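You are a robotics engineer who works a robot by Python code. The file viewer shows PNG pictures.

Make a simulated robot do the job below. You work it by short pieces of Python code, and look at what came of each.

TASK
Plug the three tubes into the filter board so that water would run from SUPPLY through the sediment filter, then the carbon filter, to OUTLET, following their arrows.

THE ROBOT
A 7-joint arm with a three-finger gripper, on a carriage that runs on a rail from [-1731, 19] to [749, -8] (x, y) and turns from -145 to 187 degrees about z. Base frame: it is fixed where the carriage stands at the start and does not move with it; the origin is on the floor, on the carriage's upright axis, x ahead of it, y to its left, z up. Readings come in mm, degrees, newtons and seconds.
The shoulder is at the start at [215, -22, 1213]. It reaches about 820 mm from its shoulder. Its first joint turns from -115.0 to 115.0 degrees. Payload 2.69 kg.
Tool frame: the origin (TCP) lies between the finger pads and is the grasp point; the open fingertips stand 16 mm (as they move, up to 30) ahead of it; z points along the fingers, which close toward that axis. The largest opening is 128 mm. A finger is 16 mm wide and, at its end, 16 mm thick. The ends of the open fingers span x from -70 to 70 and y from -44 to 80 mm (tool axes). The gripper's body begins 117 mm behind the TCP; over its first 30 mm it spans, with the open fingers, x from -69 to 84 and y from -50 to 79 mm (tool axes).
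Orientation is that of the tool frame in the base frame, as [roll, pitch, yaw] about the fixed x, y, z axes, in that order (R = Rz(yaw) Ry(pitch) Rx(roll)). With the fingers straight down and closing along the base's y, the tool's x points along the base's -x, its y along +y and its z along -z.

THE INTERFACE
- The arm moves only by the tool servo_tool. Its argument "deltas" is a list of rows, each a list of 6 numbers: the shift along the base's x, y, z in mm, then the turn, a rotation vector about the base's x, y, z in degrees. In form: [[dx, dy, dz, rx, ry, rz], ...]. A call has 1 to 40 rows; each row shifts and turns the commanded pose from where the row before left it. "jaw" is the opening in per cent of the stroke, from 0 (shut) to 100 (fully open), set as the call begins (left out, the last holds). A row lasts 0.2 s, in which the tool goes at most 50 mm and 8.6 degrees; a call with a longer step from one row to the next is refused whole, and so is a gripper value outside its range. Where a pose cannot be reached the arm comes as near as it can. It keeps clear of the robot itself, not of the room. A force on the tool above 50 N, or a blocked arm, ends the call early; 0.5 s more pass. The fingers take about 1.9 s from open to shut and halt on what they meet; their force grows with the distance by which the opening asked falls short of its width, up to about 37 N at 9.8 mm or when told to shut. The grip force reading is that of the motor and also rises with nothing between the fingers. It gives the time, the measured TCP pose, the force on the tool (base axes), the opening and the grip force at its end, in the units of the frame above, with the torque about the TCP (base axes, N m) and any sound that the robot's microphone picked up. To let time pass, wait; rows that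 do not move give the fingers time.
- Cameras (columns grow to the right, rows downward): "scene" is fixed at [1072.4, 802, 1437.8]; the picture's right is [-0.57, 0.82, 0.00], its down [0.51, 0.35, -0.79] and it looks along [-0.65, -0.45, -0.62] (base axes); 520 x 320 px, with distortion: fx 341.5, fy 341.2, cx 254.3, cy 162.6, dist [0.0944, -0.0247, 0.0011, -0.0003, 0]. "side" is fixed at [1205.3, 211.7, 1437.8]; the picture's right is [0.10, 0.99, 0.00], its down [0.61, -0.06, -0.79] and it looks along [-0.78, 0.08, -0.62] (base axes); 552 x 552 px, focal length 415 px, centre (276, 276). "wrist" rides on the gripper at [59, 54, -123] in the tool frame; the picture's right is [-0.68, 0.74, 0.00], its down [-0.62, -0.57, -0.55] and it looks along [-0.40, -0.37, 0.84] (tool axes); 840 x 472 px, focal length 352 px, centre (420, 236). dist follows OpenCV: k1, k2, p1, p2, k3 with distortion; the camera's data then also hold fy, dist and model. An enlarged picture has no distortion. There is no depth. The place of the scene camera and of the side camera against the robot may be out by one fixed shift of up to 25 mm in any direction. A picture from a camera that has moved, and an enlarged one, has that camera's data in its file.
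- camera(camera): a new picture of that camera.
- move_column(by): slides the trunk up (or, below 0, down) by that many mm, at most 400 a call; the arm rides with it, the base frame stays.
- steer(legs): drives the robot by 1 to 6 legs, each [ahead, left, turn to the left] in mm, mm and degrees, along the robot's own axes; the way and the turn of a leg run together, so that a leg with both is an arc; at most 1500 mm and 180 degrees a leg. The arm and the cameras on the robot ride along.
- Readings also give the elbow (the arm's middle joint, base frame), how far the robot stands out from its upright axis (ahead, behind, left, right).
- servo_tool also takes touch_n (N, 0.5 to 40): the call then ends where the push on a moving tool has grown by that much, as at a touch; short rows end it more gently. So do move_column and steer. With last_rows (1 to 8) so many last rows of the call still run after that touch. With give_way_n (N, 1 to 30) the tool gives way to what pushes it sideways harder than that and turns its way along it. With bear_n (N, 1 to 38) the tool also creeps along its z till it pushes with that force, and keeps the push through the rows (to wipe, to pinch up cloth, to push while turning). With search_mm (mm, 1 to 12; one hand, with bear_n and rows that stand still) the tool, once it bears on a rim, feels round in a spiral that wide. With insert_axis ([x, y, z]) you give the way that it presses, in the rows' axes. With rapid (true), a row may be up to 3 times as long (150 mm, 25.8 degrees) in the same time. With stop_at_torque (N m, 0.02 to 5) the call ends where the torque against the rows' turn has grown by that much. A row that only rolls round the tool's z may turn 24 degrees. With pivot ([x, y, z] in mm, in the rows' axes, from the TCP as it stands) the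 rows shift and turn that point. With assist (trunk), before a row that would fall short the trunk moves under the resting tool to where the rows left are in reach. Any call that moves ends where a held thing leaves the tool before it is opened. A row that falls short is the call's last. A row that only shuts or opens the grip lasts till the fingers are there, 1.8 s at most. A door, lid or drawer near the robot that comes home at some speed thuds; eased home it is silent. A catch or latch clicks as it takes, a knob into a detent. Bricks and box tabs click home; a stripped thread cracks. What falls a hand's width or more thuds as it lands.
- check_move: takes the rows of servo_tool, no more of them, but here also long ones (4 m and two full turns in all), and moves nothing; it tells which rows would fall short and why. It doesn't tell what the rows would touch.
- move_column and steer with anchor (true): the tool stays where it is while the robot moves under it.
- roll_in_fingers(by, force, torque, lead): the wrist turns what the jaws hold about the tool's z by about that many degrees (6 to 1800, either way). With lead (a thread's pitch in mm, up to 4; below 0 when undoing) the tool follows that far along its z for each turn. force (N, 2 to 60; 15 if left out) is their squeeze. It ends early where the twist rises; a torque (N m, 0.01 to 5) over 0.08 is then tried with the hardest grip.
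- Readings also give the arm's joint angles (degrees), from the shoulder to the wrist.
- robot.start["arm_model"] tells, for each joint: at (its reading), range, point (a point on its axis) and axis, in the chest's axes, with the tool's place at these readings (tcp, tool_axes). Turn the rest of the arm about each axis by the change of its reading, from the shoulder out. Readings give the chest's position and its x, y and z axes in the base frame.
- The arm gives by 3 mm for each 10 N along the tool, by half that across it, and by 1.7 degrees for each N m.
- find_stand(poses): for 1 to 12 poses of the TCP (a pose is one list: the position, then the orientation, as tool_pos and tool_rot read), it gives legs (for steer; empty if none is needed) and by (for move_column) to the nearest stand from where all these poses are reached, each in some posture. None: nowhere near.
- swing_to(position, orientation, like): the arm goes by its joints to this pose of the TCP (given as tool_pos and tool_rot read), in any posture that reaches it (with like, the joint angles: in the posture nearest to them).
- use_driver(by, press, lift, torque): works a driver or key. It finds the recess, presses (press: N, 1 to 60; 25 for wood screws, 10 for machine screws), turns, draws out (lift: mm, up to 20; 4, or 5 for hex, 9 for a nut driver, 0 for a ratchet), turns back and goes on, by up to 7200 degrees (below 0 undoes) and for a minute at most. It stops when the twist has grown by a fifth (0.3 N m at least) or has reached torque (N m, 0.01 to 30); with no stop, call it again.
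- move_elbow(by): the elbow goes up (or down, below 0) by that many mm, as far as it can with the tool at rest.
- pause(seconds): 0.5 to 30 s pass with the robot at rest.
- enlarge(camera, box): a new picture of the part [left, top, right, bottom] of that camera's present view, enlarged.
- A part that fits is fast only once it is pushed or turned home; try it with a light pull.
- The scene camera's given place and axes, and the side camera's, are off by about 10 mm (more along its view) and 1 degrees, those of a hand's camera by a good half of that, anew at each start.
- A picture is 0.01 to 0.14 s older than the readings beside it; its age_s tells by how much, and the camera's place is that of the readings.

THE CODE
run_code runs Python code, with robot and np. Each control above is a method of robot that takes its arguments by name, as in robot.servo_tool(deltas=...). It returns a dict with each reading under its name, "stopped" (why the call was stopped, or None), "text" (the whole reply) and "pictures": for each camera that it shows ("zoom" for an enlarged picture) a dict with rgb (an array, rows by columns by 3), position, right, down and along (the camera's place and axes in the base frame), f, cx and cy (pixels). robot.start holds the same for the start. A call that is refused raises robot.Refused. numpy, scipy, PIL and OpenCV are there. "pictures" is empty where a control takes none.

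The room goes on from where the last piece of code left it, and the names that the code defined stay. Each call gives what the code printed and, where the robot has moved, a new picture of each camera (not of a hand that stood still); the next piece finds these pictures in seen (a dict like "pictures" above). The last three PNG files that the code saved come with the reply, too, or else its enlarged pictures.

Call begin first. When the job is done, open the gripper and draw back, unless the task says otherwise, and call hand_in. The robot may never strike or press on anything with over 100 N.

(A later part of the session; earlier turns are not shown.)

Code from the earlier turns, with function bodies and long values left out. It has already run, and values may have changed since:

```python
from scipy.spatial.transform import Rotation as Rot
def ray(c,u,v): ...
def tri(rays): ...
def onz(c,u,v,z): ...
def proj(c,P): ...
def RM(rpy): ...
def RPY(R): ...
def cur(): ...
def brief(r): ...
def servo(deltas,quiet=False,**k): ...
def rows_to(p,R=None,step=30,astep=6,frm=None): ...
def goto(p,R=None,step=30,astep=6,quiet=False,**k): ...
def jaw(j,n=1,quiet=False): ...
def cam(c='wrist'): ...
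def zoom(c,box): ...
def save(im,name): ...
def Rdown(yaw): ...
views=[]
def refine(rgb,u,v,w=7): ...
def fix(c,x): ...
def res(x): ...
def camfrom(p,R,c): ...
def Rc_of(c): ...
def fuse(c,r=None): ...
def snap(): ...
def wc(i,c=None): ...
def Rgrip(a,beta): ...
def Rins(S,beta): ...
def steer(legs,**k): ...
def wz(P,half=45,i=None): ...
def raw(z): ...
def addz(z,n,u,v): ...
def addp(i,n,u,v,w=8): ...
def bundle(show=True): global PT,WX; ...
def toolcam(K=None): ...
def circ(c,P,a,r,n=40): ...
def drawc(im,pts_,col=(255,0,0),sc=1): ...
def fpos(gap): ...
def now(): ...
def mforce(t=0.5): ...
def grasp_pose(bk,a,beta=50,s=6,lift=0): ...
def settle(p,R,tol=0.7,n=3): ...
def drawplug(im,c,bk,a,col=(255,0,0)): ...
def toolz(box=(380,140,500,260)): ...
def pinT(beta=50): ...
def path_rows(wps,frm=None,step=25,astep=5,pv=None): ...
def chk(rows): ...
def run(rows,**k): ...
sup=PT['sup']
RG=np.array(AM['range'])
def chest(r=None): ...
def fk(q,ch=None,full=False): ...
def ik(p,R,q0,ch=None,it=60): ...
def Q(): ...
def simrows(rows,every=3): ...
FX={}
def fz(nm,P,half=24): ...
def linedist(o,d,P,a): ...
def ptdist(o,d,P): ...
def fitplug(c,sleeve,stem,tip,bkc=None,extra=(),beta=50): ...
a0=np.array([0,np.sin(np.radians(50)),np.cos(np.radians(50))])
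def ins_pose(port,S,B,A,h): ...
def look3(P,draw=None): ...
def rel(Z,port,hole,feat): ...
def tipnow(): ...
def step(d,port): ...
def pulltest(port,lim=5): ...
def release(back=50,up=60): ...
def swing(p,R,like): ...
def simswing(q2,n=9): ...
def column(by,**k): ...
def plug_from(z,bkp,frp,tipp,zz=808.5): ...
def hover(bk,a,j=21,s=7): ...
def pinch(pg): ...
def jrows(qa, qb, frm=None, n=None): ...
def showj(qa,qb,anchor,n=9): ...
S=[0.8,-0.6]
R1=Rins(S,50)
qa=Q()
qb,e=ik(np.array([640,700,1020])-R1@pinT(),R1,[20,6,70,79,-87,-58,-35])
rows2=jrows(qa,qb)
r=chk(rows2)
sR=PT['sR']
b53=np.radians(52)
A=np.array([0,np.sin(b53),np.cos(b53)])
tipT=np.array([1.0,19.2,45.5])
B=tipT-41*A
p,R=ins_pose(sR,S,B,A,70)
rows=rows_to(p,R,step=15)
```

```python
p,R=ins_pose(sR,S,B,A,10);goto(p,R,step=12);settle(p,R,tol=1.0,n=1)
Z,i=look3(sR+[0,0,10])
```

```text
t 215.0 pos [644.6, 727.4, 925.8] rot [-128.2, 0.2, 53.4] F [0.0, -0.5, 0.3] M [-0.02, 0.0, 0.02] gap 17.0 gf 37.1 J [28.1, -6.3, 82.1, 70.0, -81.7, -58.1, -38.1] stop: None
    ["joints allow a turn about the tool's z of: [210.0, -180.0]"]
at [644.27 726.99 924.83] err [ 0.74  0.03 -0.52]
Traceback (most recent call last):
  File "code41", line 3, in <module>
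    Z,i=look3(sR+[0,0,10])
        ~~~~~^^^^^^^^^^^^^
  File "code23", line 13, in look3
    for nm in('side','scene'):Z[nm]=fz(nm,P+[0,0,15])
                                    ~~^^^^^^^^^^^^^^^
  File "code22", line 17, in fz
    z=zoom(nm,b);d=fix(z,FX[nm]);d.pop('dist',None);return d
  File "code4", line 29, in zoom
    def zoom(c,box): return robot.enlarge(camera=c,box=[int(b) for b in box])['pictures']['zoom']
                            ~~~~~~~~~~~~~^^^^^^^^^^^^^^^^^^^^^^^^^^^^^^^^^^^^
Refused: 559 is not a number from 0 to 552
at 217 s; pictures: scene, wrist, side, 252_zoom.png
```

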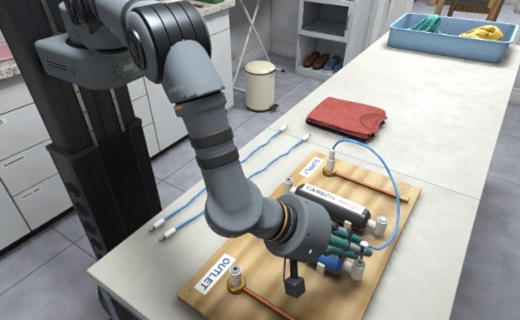

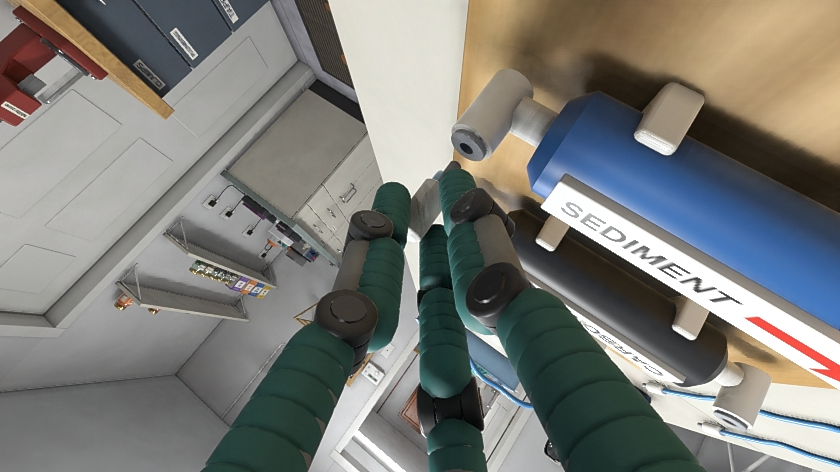

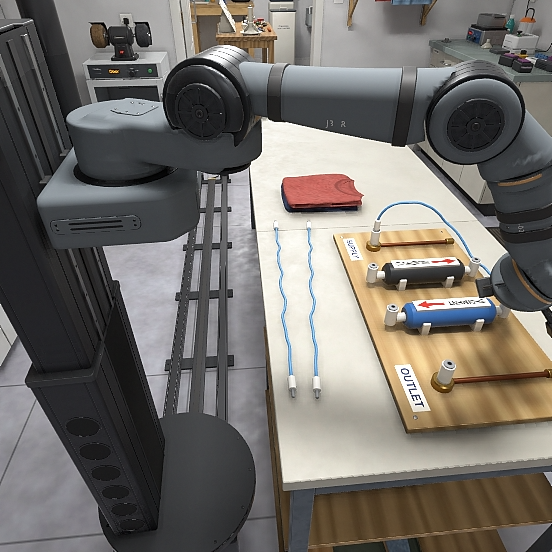

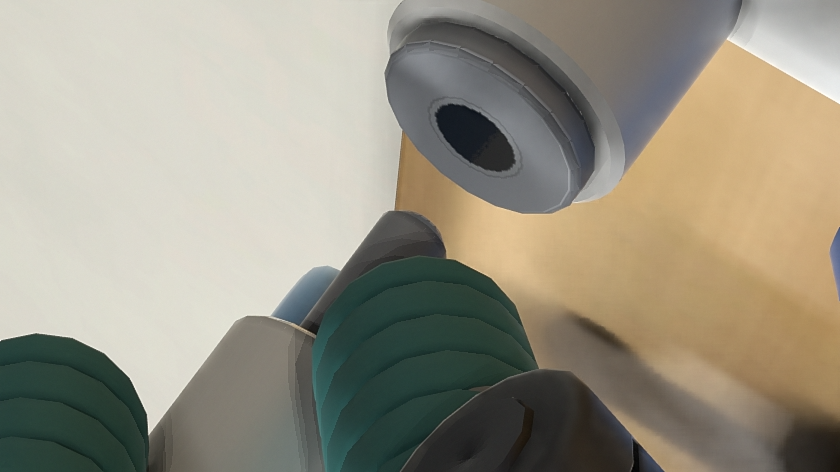

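```python
def fz(nm,P,half=24):
    c=fix(robot.start['pictures'][nm],FX[nm]);u,v=proj(c,P)
    if nm=='side':
        h=46 if half==24 else half;u=np.clip(u,h,552-h);v=np.clip(v,h,552-h);b=[u-h,v-h,u+h,v+h]
    else:
        hw,hh=half*1.7,half*1.05;u=np.clip(u,hw,520-hw);v=np.clip(v,hh,320-hh);b=[u-hw,v-hh,u+hw,v+hh]
    z=zoom(nm,b);d=fix(z,FX[nm]);d.pop('dist',None);return d
Z,i=look3(sR+[0,0,10])
```

```text
at 219 s; pictures: wrist.png, side.png, scene.png
```

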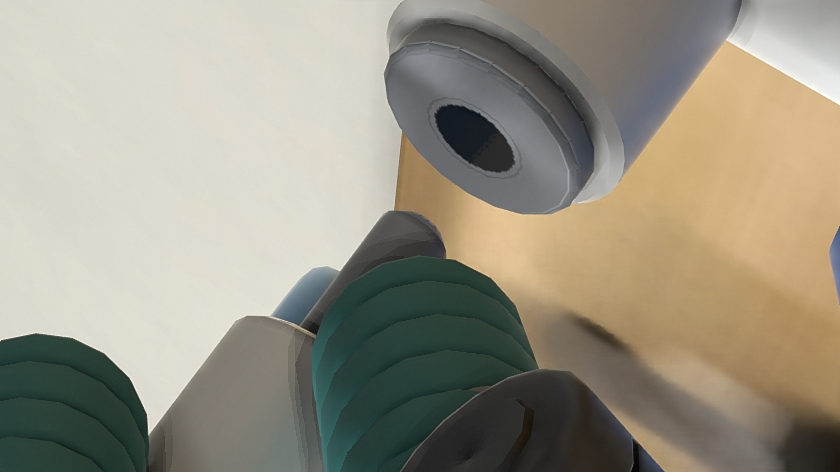

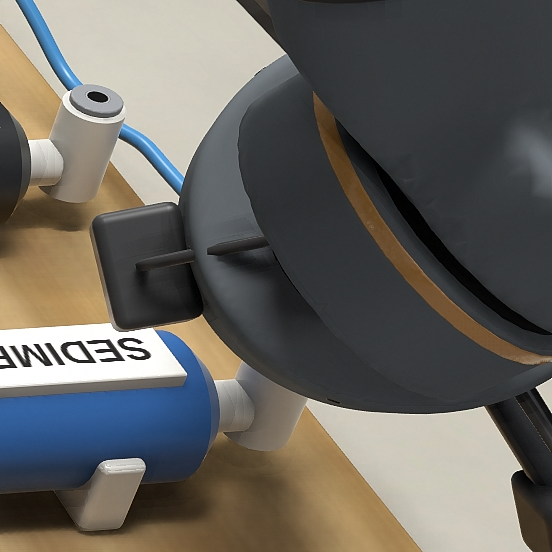

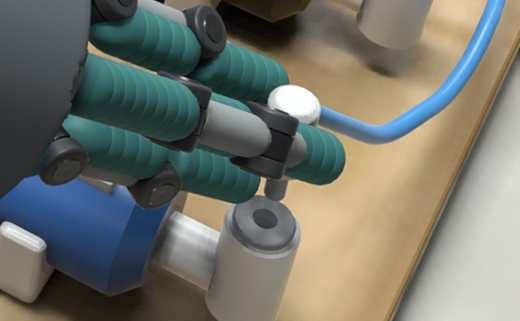

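```python
hole=dict(wrist=(475,138),scene=(265,218))
T=rel(Z,sR,hole,dict(wrist=(415,234),scene=(274,196)))
pf,Rf=views[i]['pf'],views[i]['Rf']
print('tip in tool',Rf.T@(T-pf),'model rel',pf+Rf@tipT-sR,ptdist(*ray(Z['wrist'],475,138),sR))
```

```text
rel [-2.7   0.09  8.41] [0.33 0.33]
tip in tool [-0.52 20.01 47.98] model rel [-0.63  0.41 10.58] [-0.32 -1.66 -0.26]
at 219 s; pictures: none, as the robot has not moved
```

```python
tipT=0.7*(Rf.T@(T-pf))+0.3*tipT
servo([[2.3,0,-4,0,0,0],[0]*6])
Z,i=look3(sR+[0,0,10])
```

```text
t 221.6 pos [647.0, 727.6, 919.9] rot [-127.8, -0.4, 53.1] F [-0.6, 0.3, -0.2] M [0.0, 0.01, 0.02] gap 17.4 gf 37.3 J [28.2, -6.1, 83.0, 70.0, -80.1, -58.0, -40.3] stop: None
    ["joints allow a turn about the tool's z of: [210.0, -180.0]"]
at 222 s; pictures: scene, wrist, side, wrist.png, side.png, scene.png
```

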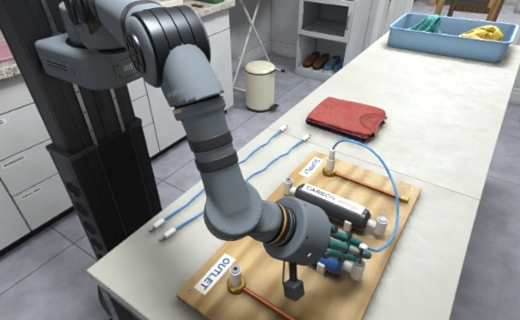

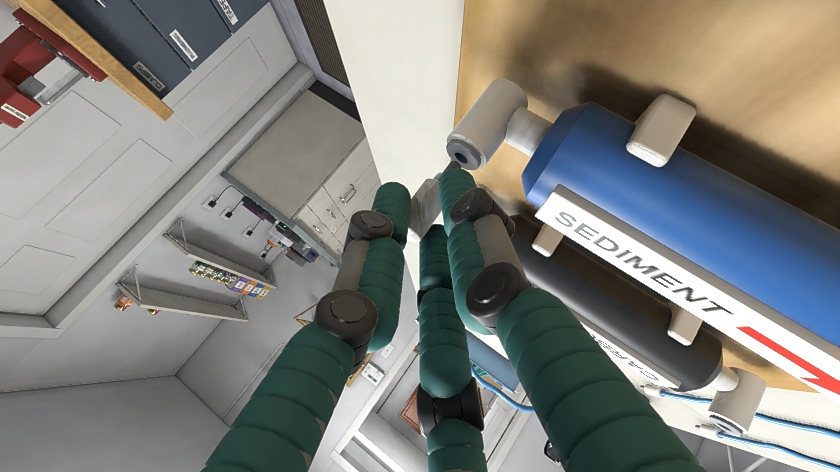

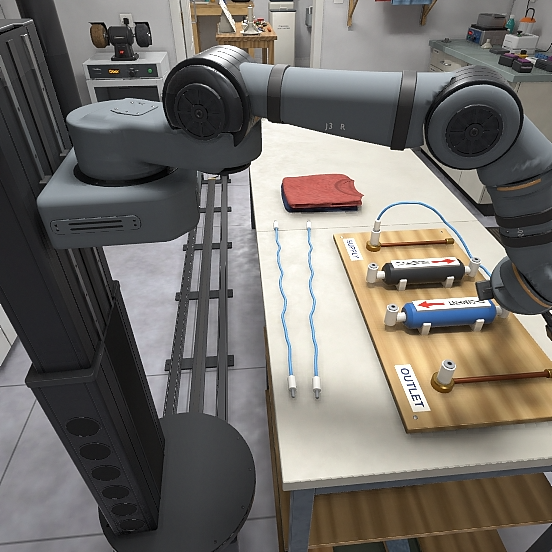

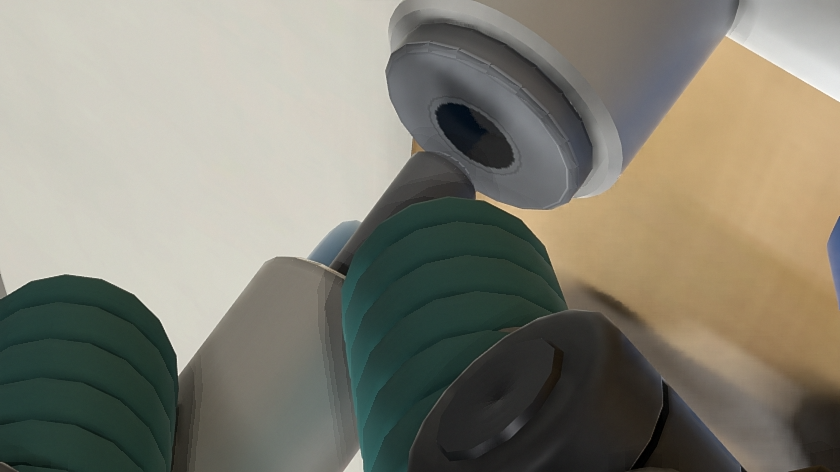

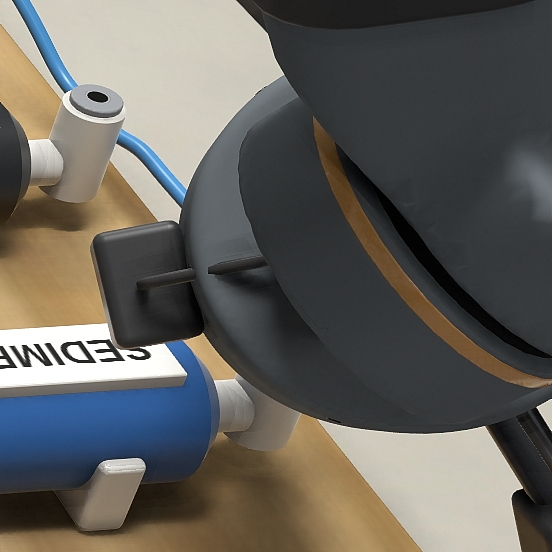

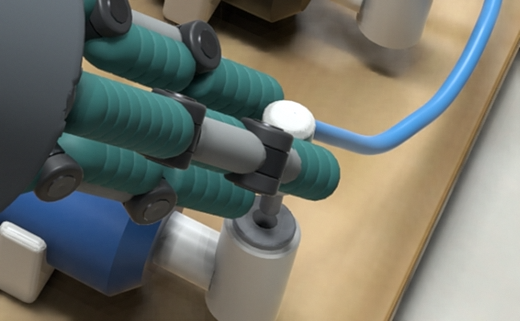

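```python
T=rel(Z,sR,dict(wrist=(475,136),scene=(265,218)),dict(wrist=(444,175),scene=(269,210)))
def insert(port,fmax=20,first=(0,0)):
    snapd=False;depth=0
    F,r=step([first[0],first[1],-1],port)
    for k in range(40):
        p,R=cur();tz_=(p+R@tipT-port)[2]
        F,r=step([0.12*np.clip(F[0],-4,4),0.12*np.clip(F[1],-4,4),-1.5],port)
        if 'snap' in r['text']:snapd=True
        if tz_>-4 and F[2]>6: print('blocked at the rim');return False
        if np.linalg.norm(F)>fmax:break
    print('snap',snapd);return snapd
d=(sR-T)[:2]*0.8
ok=insert(sR,first=d)
Z,i=look3(sR+[0,0,5])
```

```text
rel [-0.27  0.3   4.14] [0.18 0.18]
tip [-0.1   0.88  2.76] F [ 0.29 -0.29  0.14] M [-0.05, 0.0, 0.04] gap 17.4  
tip [1.6  1.38 0.06] F [ 0.    0.33 -0.14] M [0.01, -0.01, 0.05] gap 17.4  
tip [ 1.8   0.98 -0.84] F [-0.03  0.03 -0.21] M [0.04, -0.03, 0.0] gap 17.4  
tip [ 0.6   0.58 -0.74] F [ 0.2  -0.54  1.05] M [0.01, 0.04, 0.03] gap 17.4  
tip [ 2.36 -0.16 -2.99] F [ 0.71 -0.57  0.46] M [-0.01, -0.03, 0.04] gap 17.4  
tip [ 2.25 -0.13 -3.85] F [-0.09 -0.24  2.34] M [0.01, 0.04, 0.02] gap 17.4  
tip [ 1.73  0.47 -4.76] F [ 0.14 -0.44  4.12] M [0.02, 0.1, 0.01] gap 17.4  
tip [ 1.44 -0.31 -6.71] F [0.12 0.35 4.09] M [0.09, 0.04, 0.0] gap 17.4  
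tip [ 1.77  0.39 -7.61] F [-0.23 -0.12  2.81] M [0.03, 0.09, 0.01] gap 17.4  
tip [ 2.58  0.14 -8.46] F [0.44 0.82 4.86] M [0.09, 0.09, -0.02] gap 17.4  
tip [ 1.75  0.12 -8.97] F [-0.17 -0.37  6.63] M [0.03, 0.15, 0.02] gap 17.4  
tip [ 1.86 -0.57 -9.83] F [-0.39 -0.44  8.75] M [0.11, 0.2, 0.03] gap 17.4  
tip [  1.86  -0.57 -10.13] F [-0.81 -0.83 10.17] M [0.12, 0.24, 0.05] gap 17.4  
tip [  1.48   0.48 -10.34] F [-0.28 -0.54 12.38] M [0.16, 0.23, 0.01] gap 17.4  
tip [  1.44  -1.26 -13.58] F [-0.44  0.47 11.12] M [0.12, 0.2, 0.01] gap 17.4  ['heard: snap']
tip [  1.87   0.97 -15.08] F [-0.07  0.19 11.  ] M [0.15, 0.25, 0.03] gap 17.4  
tip [  1.71   1.02 -15.14] F [-0.55  0.   14.22] M [0.17, 0.27, 0.0] gap 17.4  
tip [  1.6    1.24 -15.15] F [-0.48  0.16 15.81] M [0.21, 0.34, 0.0] gap 17.4  
tip [  1.47   1.42 -15.2 ] F [-0.72 -0.33 17.64] M [0.2, 0.33, 0.03] gap 17.4  
tip [  1.25   1.61 -15.31] F [-0.95 -0.47 19.32] M [0.21, 0.4, 0.05] gap 17.4  
tip [  0.26   0.45 -15.12] F [-1.37 -1.1  22.67] M [0.23, 0.5, 0.04] gap 17.4  
snap True
at 246 s; pictures: scene, wrist, side, wrist.png, side.png, scene.png
```

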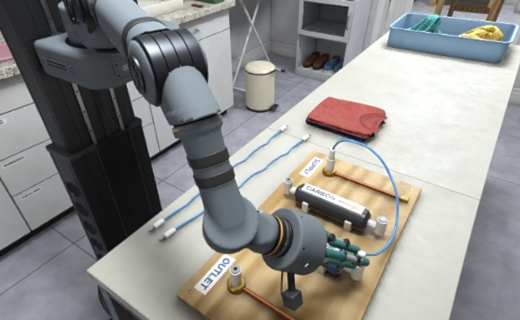

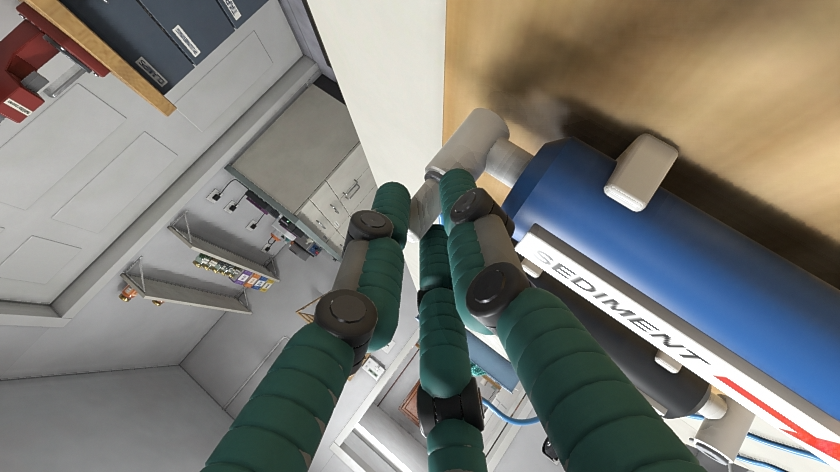

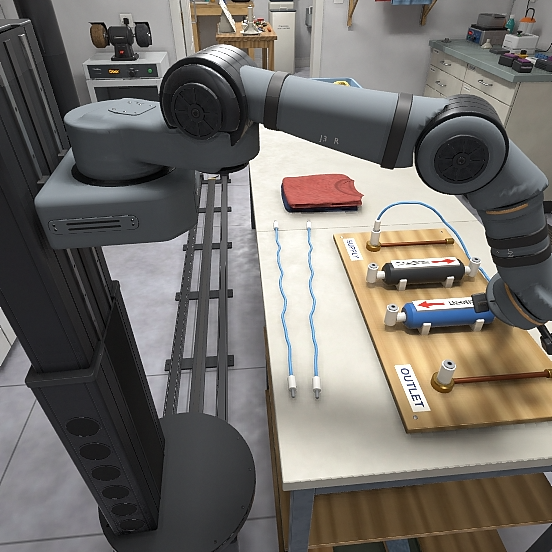

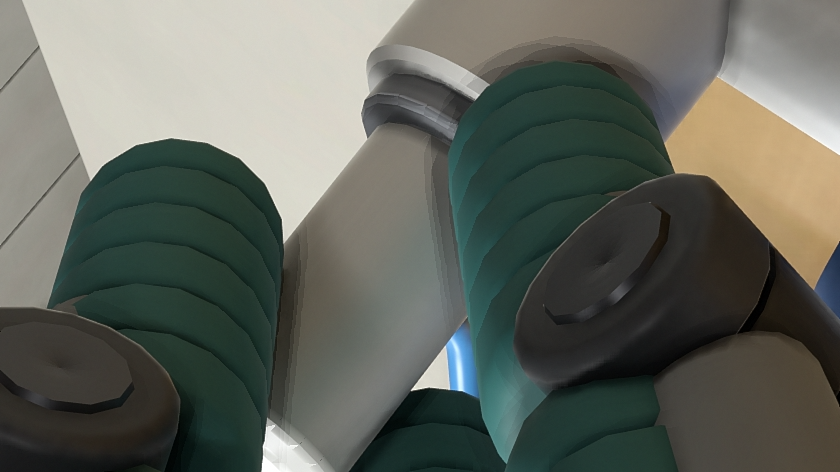

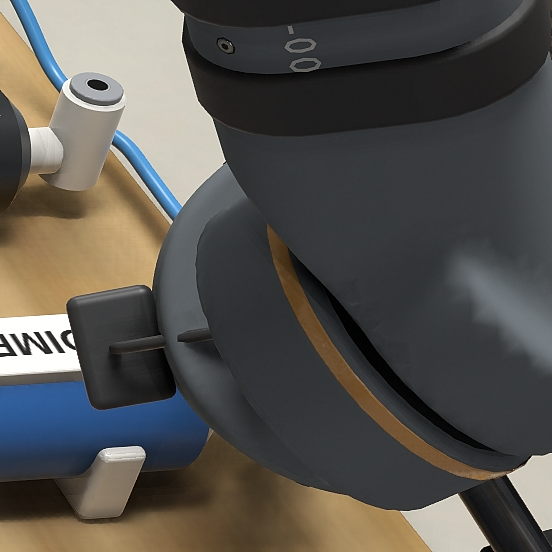

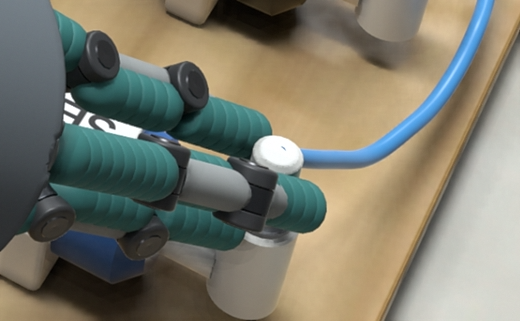

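```python
def pulltest(port,lim=4):
    F,r=step([0,0,7],port)
    for k in range(12):
        F,r=step([0.08*np.clip(F[0],-3,3),0.08*np.clip(F[1],-3,3),1.2 if F[2]<4 else 2],port)
        if F[2]<-lim:break
    F,r=step([0,0,F[2]*0.25-0.5],port)
    return F
pulltest(sR)
release(60,100)
za=fz('side',sR+[-60,0,20]);zb=fz('scene',sR+[-30,0,20],40)
```

```text
tip [  0.32   0.31 -15.28] F [-1.47  1.88  9.72] M [0.18, 0.2, 0.03] gap 17.4  
tip [  0.5    0.29 -15.17] F [-0.63  2.1   5.68] M [0.13, 0.15, 0.01] gap 17.4  
tip [  0.61   0.28 -15.21] F [-0.27  2.86  1.72] M [0.09, 0.1, -0.04] gap 17.4  
tip [  1.34   0.96 -16.2 ] F [ 1.48  1.69 -0.08] M [0.11, -0.01, -0.05] gap 17.4  
tip [  1.4    0.92 -16.14] F [ 1.71  1.79 -2.18] M [-0.02, -0.07, -0.07] gap 17.4  
tip [  1.35   0.93 -16.13] F [ 1.79  0.57 -4.7 ] M [-0.06, -0.13, -0.04] gap 17.1  
tip [  1.46   0.97 -16.19] F [-0.22  0.45 -3.62] M [-0.03, -0.03, 0.0] gap 17.1  
t 255.9 pos [648.2, 726.9, 901.9] rot [-127.7, -0.1, 53.0] F [-0.5, 0.3, -0.5] M [0.02, 0.02, -0.03] gap 31.3 gf 0.0 J [28.1, -5.8, 86.8, 65.6, -81.1, -58.1, -39.0] stop: None
    ['mean force: [-0.17, -0.01, -1.3]', "joints allow a turn about the tool's z of: [210.0, -180.0]"]
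t 257.8 pos [686.0, 698.0, 1037.5] rot [-128.1, -0.2, 52.9] F [-1.3, 0.5, 1.1] M [-0.05, 0.0, 0.01] gap 30.6 gf 0.1 J [32.6, -5.9, 60.7, 88.6, -86.2, -61.0, -34.7] stop: None
    ["joints allow a turn about the tool's z of: [200.0, -140.0]"]
at 258 s; pictures: scene, wrist, side, 299_zoom.png, 300_zoom.png
```

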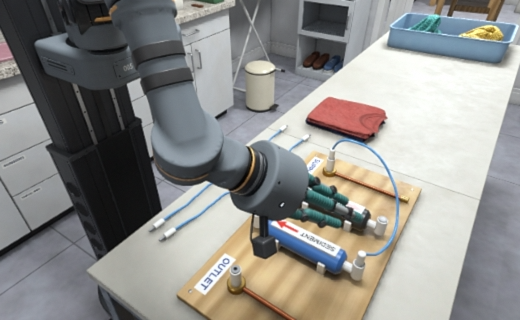

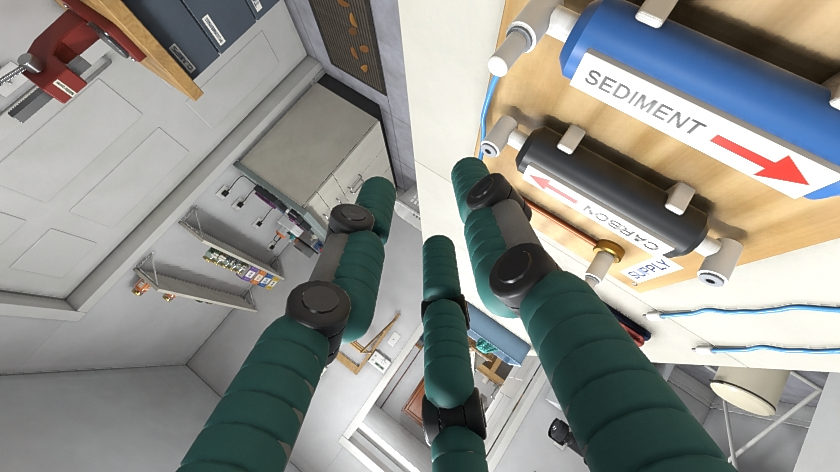

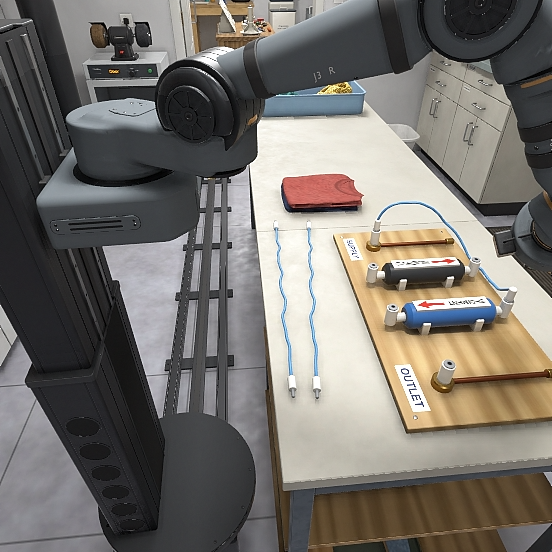

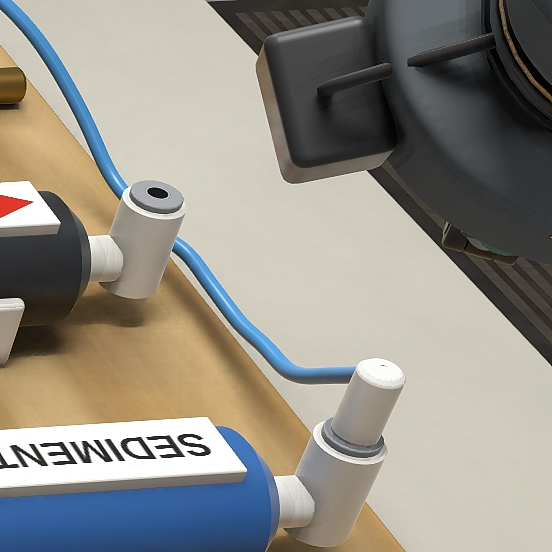

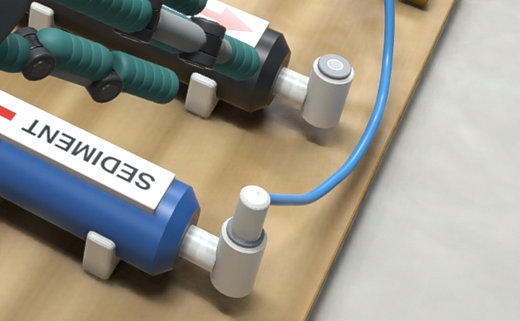

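```python
servo([[0,-20,20,0,0,0]]*3,quiet=True)
p=np.array([740,430,1060.]);R=Rgrip([1,-0.1,0],50)
q,e=ik(p,R,[-20,20,30,137,-90,45,-100]);print(q,e);simswing(q)
if e<1:
    swing(p,R,q)
    goto([705,345,900],R,jaw=50)
    i1=snap()
    z=wz([746.8,332.4,808.5],40,i1)
```

```text
[ -16.89   20.23   33.54  140.69  -91.77   47.39 -111.21] 0.0019143218364925572
[ 684.  637. 1099.] [-0.63  0.48 -0.61]
[ 679.  642. 1067.] [-0.5   0.47 -0.73]
[ 680.  634. 1038.] [-0.36  0.43 -0.83]
[ 685.  616. 1016.] [-0.2   0.37 -0.9 ]
[ 693.  588. 1003.] [-0.03  0.3  -0.95]
[704. 554. 999.] [ 0.14  0.21 -0.97]
[ 717.  515. 1008.] [ 0.32  0.11 -0.94]
[ 730.  473. 1028.] [ 0.49  0.02 -0.87]
[ 740.  430. 1060.] [ 0.64 -0.06 -0.77]
t 262.3 pos [741.3, 429.2, 1060.4] rot [140.2, -0.1, 84.4] F [0.7, -0.5, 0.9] M [0.0, 0.0, 0.0] gap 30.6 gf 0.0 J [-11.3, 11.4, 32.9, 142.2, -89.8, 47.3, -109.6] stop: None
t 264.9 pos [701.2, 344.5, 902.2] rot [139.9, 0.0, 84.2] F [0.3, -0.4, 0.5] M [-0.01, 0.0, 0.0] gap 64.1 gf 0.1 J [-22.3, 18.3, 76.1, 143.3, -136.5, 55.9, -47.8] stop: None
    ["joints allow a turn about the tool's z of: [290.0, -130.0]"]
at 265 s; pictures: scene, wrist, side, 306_zoom.png
```

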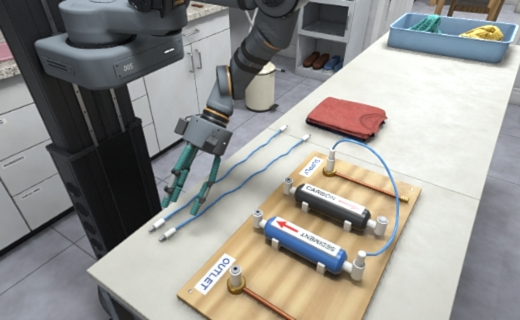

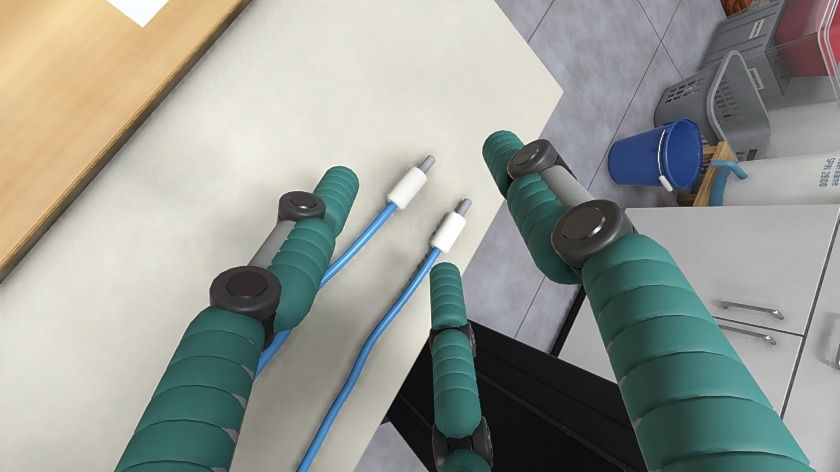

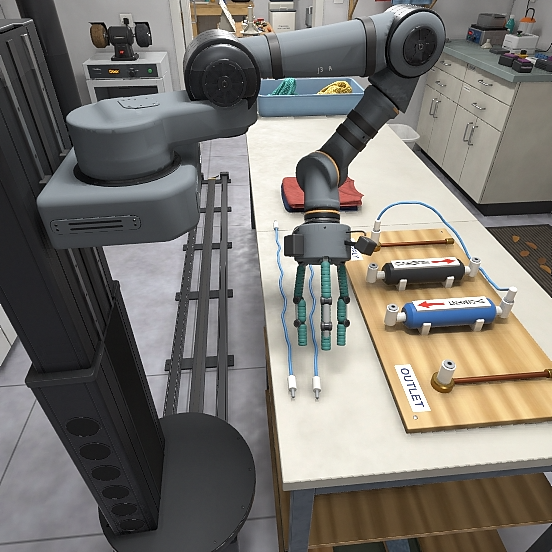

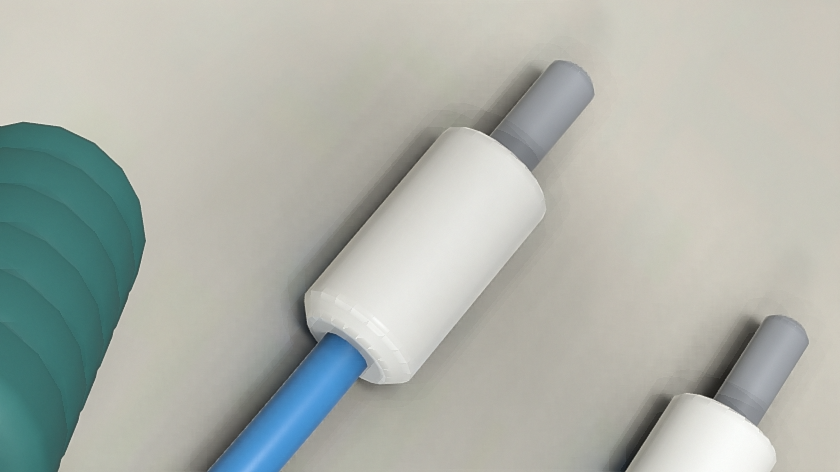

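```python
bk,a=plug_from(z,(360,335),(496,170),(574,79))
pg,Rg,z=hover(bk,a)
```

```text
bk [733.38 332.68 808.5 ] a [ 0.99 -0.14  0.  ] [ 0.99 -0.14  0.  ] len 25.55335994949011 40.60396586511908
t 266.4 pos [730.8, 333.6, 850.9] rot [139.7, 0.0, 82.0] F [-0.2, 0.2, 0.6] M [-0.03, 0.02, 0.04] gap 26.8 gf 0.2 J [-17.2, 18.5, 87.6, 135.1, -141.1, 60.2, -47.1] stop: None
    ["joints allow a turn about the tool's z of: [280.0, -140.0]"]
at [732.85 333.03 850.26] err [-1.62 -0.04  0.09]
at 267 s; pictures: scene, wrist, side, a.png
```

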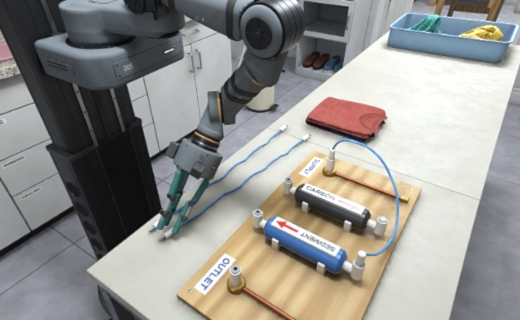

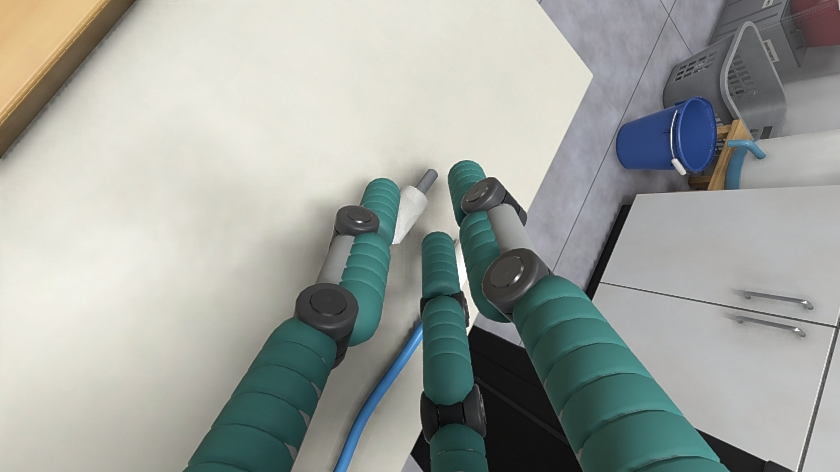

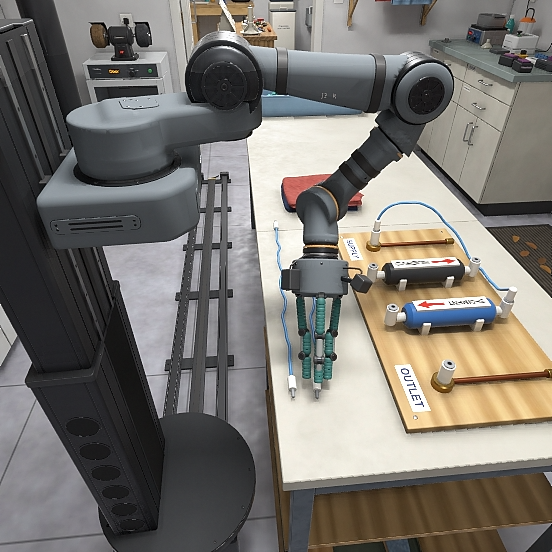

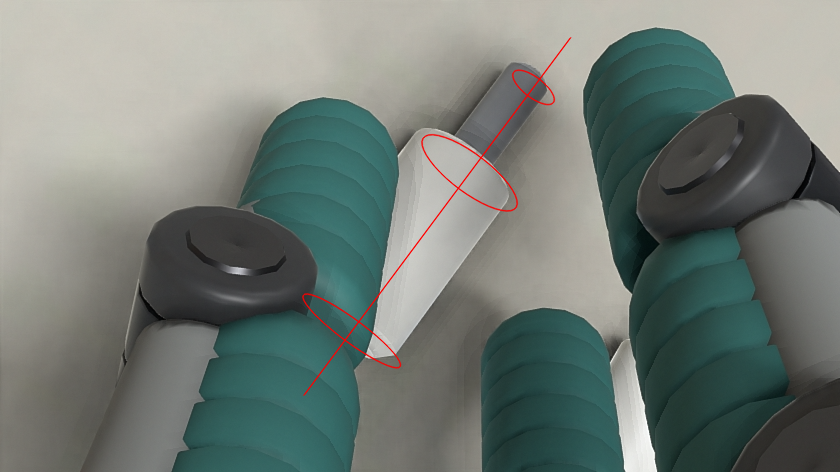

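```python
if pinch(pg):
    servo([[0,0,5,0,0,0]]*4+[[4,2,15,0,0,0]]*2)
    tz=toolz((322,140,536,260))
    Rn=cur()[1]
    rows=path_rows([([860,350,880],Rn)],step=12);chk(rows);run(rows)
```

```text
t 270.3 pos [731.3, 333.2, 834.3] rot [140.4, 0.0, 81.5] F [0.4, -0.7, -0.4] M [0.01, -0.02, 0.01] gap 26.8 gf 0.1 J [-16.3, 18.5, 90.3, 132.0, -141.8, 59.7, -47.0] stop: stopped in row 12: the force on the tool changed by as much as was asked; the commanded pose now lies on the row's line, as far along as the tool got
    ["joints allow a turn about the tool's z of: [290.0, -140.0]", "stopped in row 12: the force on the tool changed by as much as was asked; the commanded pose now lies on the row's line, as far along as the tool got"]
touch at [730.79 332.77 834.02] expected [731.24 332.99 833.34]
t 270.9 pos [731.3, 333.3, 834.2] rot [140.4, 0.0, 81.5] F [-1.9, -0.6, 6.6] M [-0.02, 0.01, 0.03] gap 26.8 gf 0.1 J [-16.2, 18.4, 90.3, 131.8, -141.6, 59.6, -47.2] stop: None
    ['mean force: [-1.72, -0.37, 6.19]', "joints allow a turn about the tool's z of: [290.0, -140.0]"]
t 276.7 pos [733.3, 333.8, 832.7] rot [140.4, 0.0, 81.5] F [0.5, 0.6, -0.1] M [0.0, 0.0, 0.02] gap 16.7 gf 36.6 J [-16.2, 18.4, 90.5, 131.5, -141.6, 59.6, -47.3] stop: None
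    ['mean force: [-0.1, -0.07, -0.06]', "joints allow a turn about the tool's z of: [290.0, -140.0]"]
t 278.5 pos [741.2, 335.2, 881.7] rot [140.4, 0.1, 81.5] F [0.6, -0.4, -0.2] M [0.01, -0.01, 0.02] gap 16.7 gf 36.8 J [-14.5, 17.7, 80.7, 141.5, -142.3, 60.3, -47.8] stop: None
    ["joints allow a turn about the tool's z of: [290.0, -130.0]"]
every row is in reach
t 281.4 pos [850.4, 352.8, 905.9] rot [140.4, 0.0, 81.5] F [0.1, 0.3, 0.0] M [0.03, -0.01, 0.05] gap 16.7 gf 37.4 J [5.4, 15.8, 73.2, 142.1, -149.1, 65.8, -64.9] stop: None
    ["joints allow a turn about the tool's z of: [320.0, -110.0]"]
at 282 s; pictures: scene, wrist, side, 323_zoom.png
```

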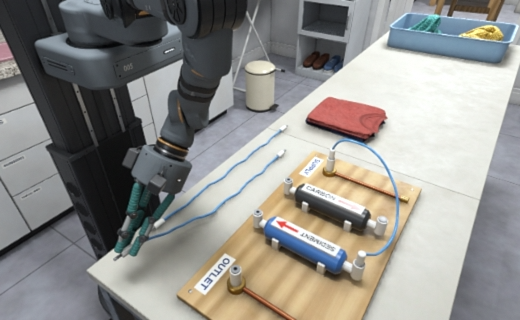

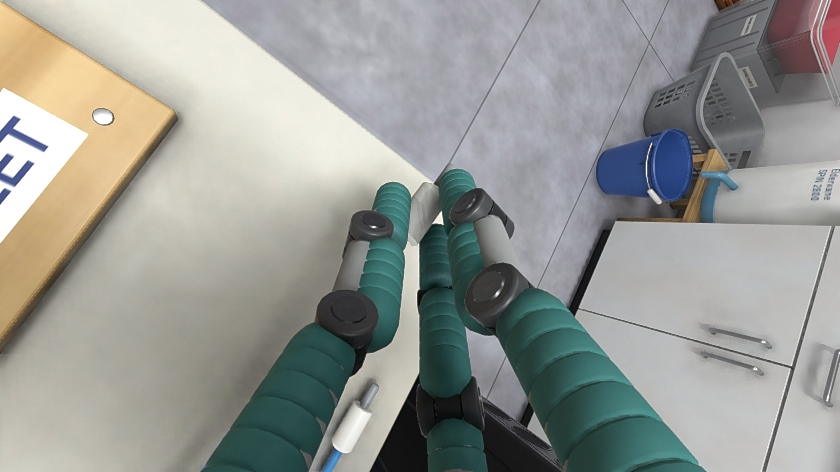

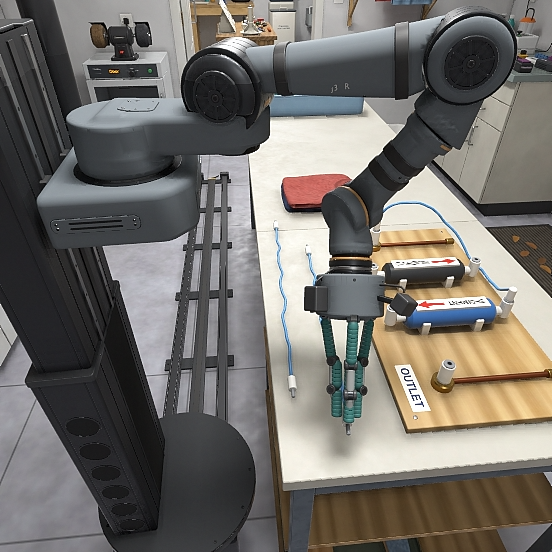

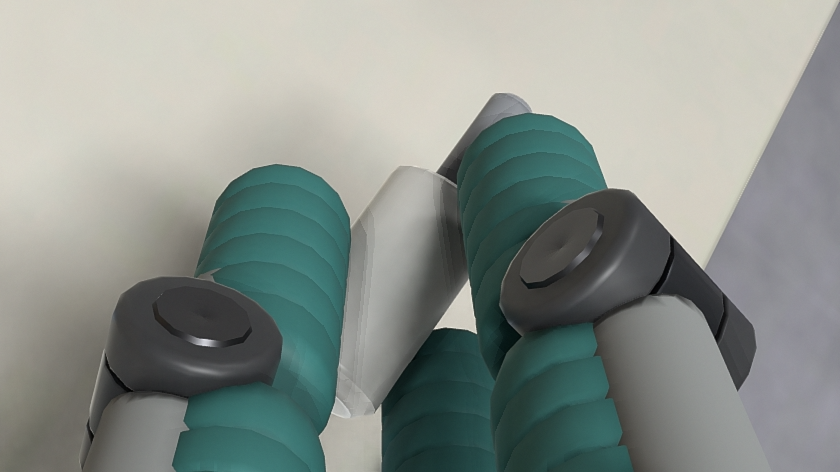

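```python
out=PT['out'];S=[0.7,-0.7];R1=Rins(S,52)
def ikrows(rows,q=None):
    q=Q() if q is None else q;p,R=fk(q)
    for d in rows:
        p=p+d[:3];R=Rot.from_rotvec(d[3:],degrees=True).as_matrix()@R;q,e=ik(p,R,q)
    return q,e
rows1=path_rows([([800,430,970],Rn)],step=15)
qa,e=ikrows(rows1);print(qa,e)
qb,e=ik(np.array([774,530,975])-R1@pinT(),R1,[20,6,70,120,-87,-58,-35]);print(qb,e)
far=np.array([330,390,808])
showj(qa,qb,far)
rows2=jrows(qa,qb);print(len(rows1),len(rows2));chk((rows1+rows2)[:40])
```

```text
[  -5.47   13.96   48.76  137.09 -107.49   46.26  -93.09] 0.004747577360454981
[ 36.6   20.33  61.7  117.15 -84.86 -61.07 -72.14] 0.00029933739093512693
[800. 429. 970.] plug dir [ 0.99 -0.15 -0.01] dist 498
[787. 423. 931.] plug dir [ 0.95 -0.24 -0.21] dist 475
[771. 425. 903.] plug dir [ 0.86 -0.31 -0.4 ] dist 453
[754. 435. 887.] plug dir [ 0.74 -0.36 -0.57] dist 434
[742. 452. 882.] plug dir [ 0.59 -0.36 -0.72] dist 423
[735. 474. 890.] plug dir [ 0.42 -0.33 -0.85] dist 422
[739. 497. 909.] plug dir [ 0.25 -0.24 -0.94] dist 434
[752. 517. 938.] plug dir [ 0.1  -0.12 -0.99] dist 459
[774. 530. 975.] plug dir [-0.02  0.02 -1.  ] dist 495
9 27
every row is in reach
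at 284 s; pictures: scene, wrist, side
```

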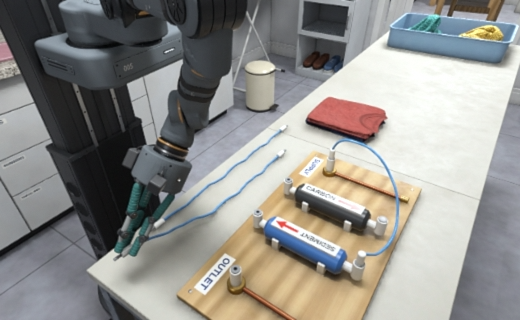

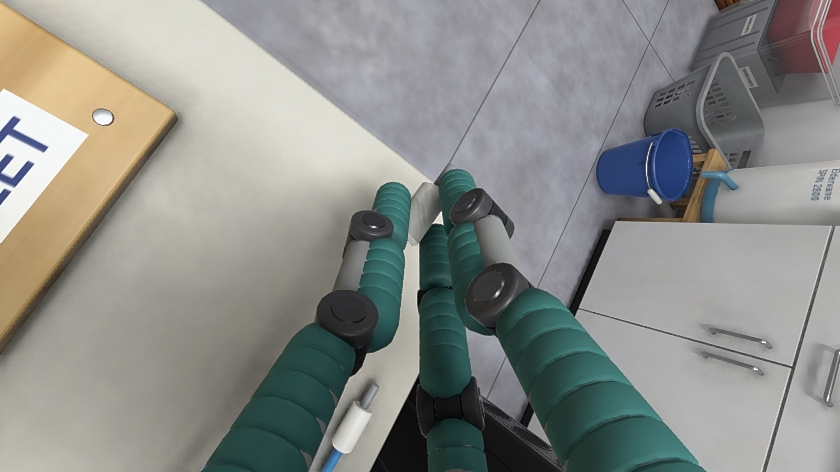

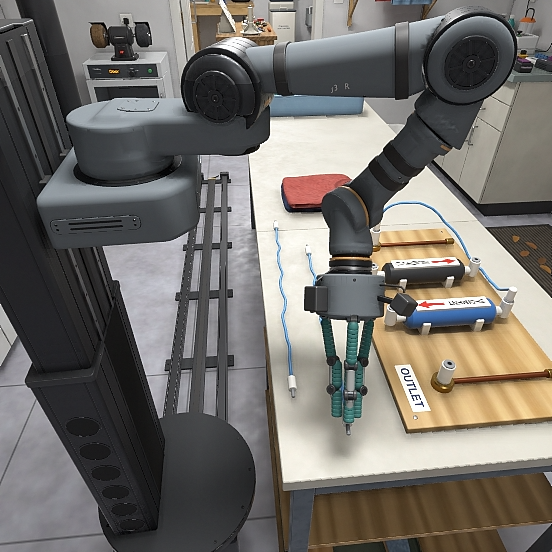

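```python
def posik(q,P,pv):
    q=q.copy()
    for _ in range(30):
        p,R,Pp,Ax=fk(q,None,True);X=p+R@pv;e=P-X
        if np.linalg.norm(e)<0.05:break
        J=np.cross(Ax[:4],X-Pp[:4]).T
        q[:4]+=np.degrees(J.T@np.linalg.solve(J@J.T+100*np.eye(3),e));q=np.clip(q,RG[:,0],RG[:,1]-1)
    return q
def wrows(qa,qb,lift=0,n=None,show=True):
    pv=pinT();n=n or int(np.ceil(np.abs(qb-qa).max()/4))
    pa,Ra=fk(qa);pb,Rb=fk(qb);Pa=pa+Ra@pv;Pb=pb+Rb@pv;pl,Rl=pa,Ra;rows=[]
    for k in range(1,n+1):
        t=k/n;q=posik(qa+(qb-qa)*t,Pa+(Pb-Pa)*t+[0,0,lift*4*t*(1-t)],pv);p,R=fk(q)
        rows.append(list(p-pl)+list(Rot.from_matrix(R@Rl.T).as_rotvec(degrees=True)));pl,Rl=p,R
        if show and k%4==0:print(np.round(q),np.round(p+R@pv),np.round(R@a0,2))
    return rows
run(path_rows([([810,440,945],Rn)],step=15))
qa=Q();qb,e=ik(np.array([780,525,955])-R1@pinT(),R1,qb);print(qb,e)
rows2=wrows(qa,qb,lift=-15);r=chk(rows2)
if 'every row' in r['text']:run(rows2)
```

```text
t 287.8 pos [800.5, 440.7, 969.6] rot [140.4, 0.0, 81.5] F [-0.4, -0.5, -0.7] M [0.01, -0.01, 0.0] gap 16.7 gf 37.0 J [-3.8, 13.0, 54.5, 132.8, -110.1, 46.6, -90.9] stop: None
    ["joints allow a turn about the tool's z of: [350.0, -80.0]"]
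[ 37.38  20.6   65.71 114.45 -84.99 -60.79 -73.86] 0.002519350247231249
[   2.   15.   48.  133. -106.   31.  -88.] [804. 451. 939.] [ 0.94 -0.25 -0.24]
[   9.   16.   44.  132. -103.   15.  -86.] [800. 464. 936.] [ 0.84 -0.3  -0.46]
[ 16.  18.  44. 130. -99.  -1. -83.] [796. 477. 935.] [ 0.69 -0.31 -0.65]
[ 23.  19.  46. 128. -95. -17. -81.] [792. 490. 937.] [ 0.52 -0.28 -0.81]
[ 29.  20.  51. 124. -92. -33. -78.] [787. 503. 941.] [ 0.32 -0.21 -0.92]
[ 34.  20.  59. 119. -88. -49. -76.] [783. 515. 948.] [ 0.12 -0.09 -0.99]
every row is in reach
t 293.9 pos [798.9, 508.6, 962.2] rot [-128.0, 0.1, 44.9] F [0.5, -0.5, -0.4] M [0.07, 0.02, -0.03] gap 16.7 gf 36.6 J [40.4, 16.0, 65.9, 114.5, -83.4, -60.7, -74.1] stop: None
    ["joints allow a turn about the tool's z of: [240.0, -100.0]"]
at 294 s; pictures: scene, wrist, side
```

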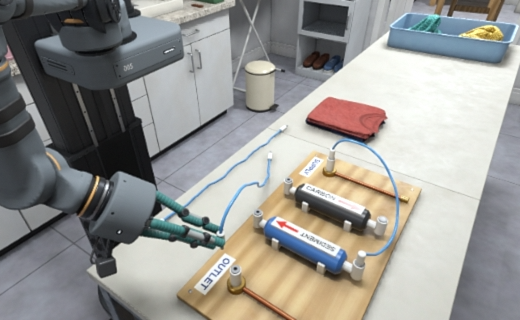

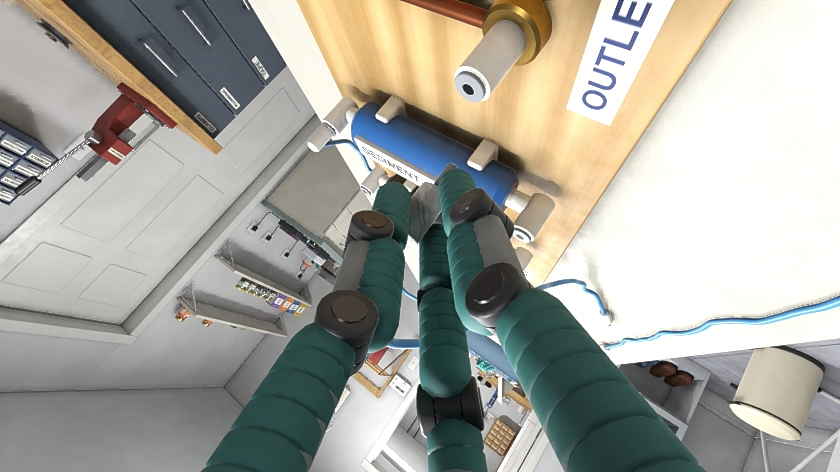

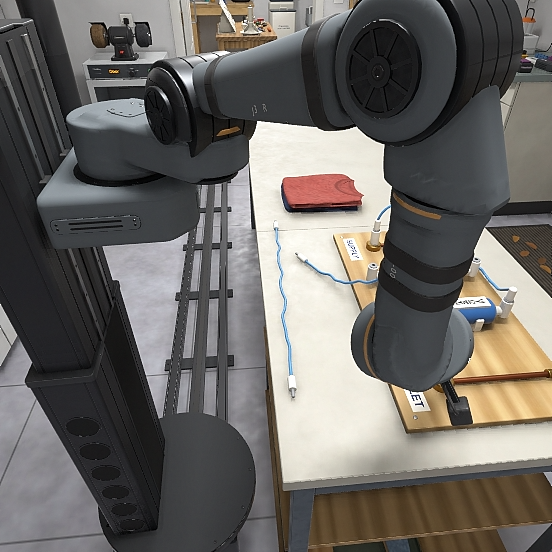

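```python
tipT=np.array([0.4,19.5,46.5])-2.5*A;B=tipT-41*A
p,R=ins_pose(out,S,B,A,35);goto(p,R,step=12,quiet=True)
p,R=ins_pose(out,S,B,A,8);goto(p,R,step=12);settle(p,R,tol=1.0,n=1)
Z,i=look3(out+[0,0,10])
```

```text
t 299.2 pos [789.7, 534.0, 923.4] rot [-128.1, 0.0, 45.1] F [-0.7, 0.3, -0.6] M [0.01, 0.01, -0.03] gap 16.7 gf 37.2 J [38.3, 14.7, 73.9, 106.4, -79.9, -60.6, -74.0] stop: None
    ["joints allow a turn about the tool's z of: [240.0, -100.0]"]
at [792.79 532.55 920.43] err [-1.68  0.42  0.52]
at 301 s; pictures: scene, wrist, side, wrist.png, side.png, scene.png
```

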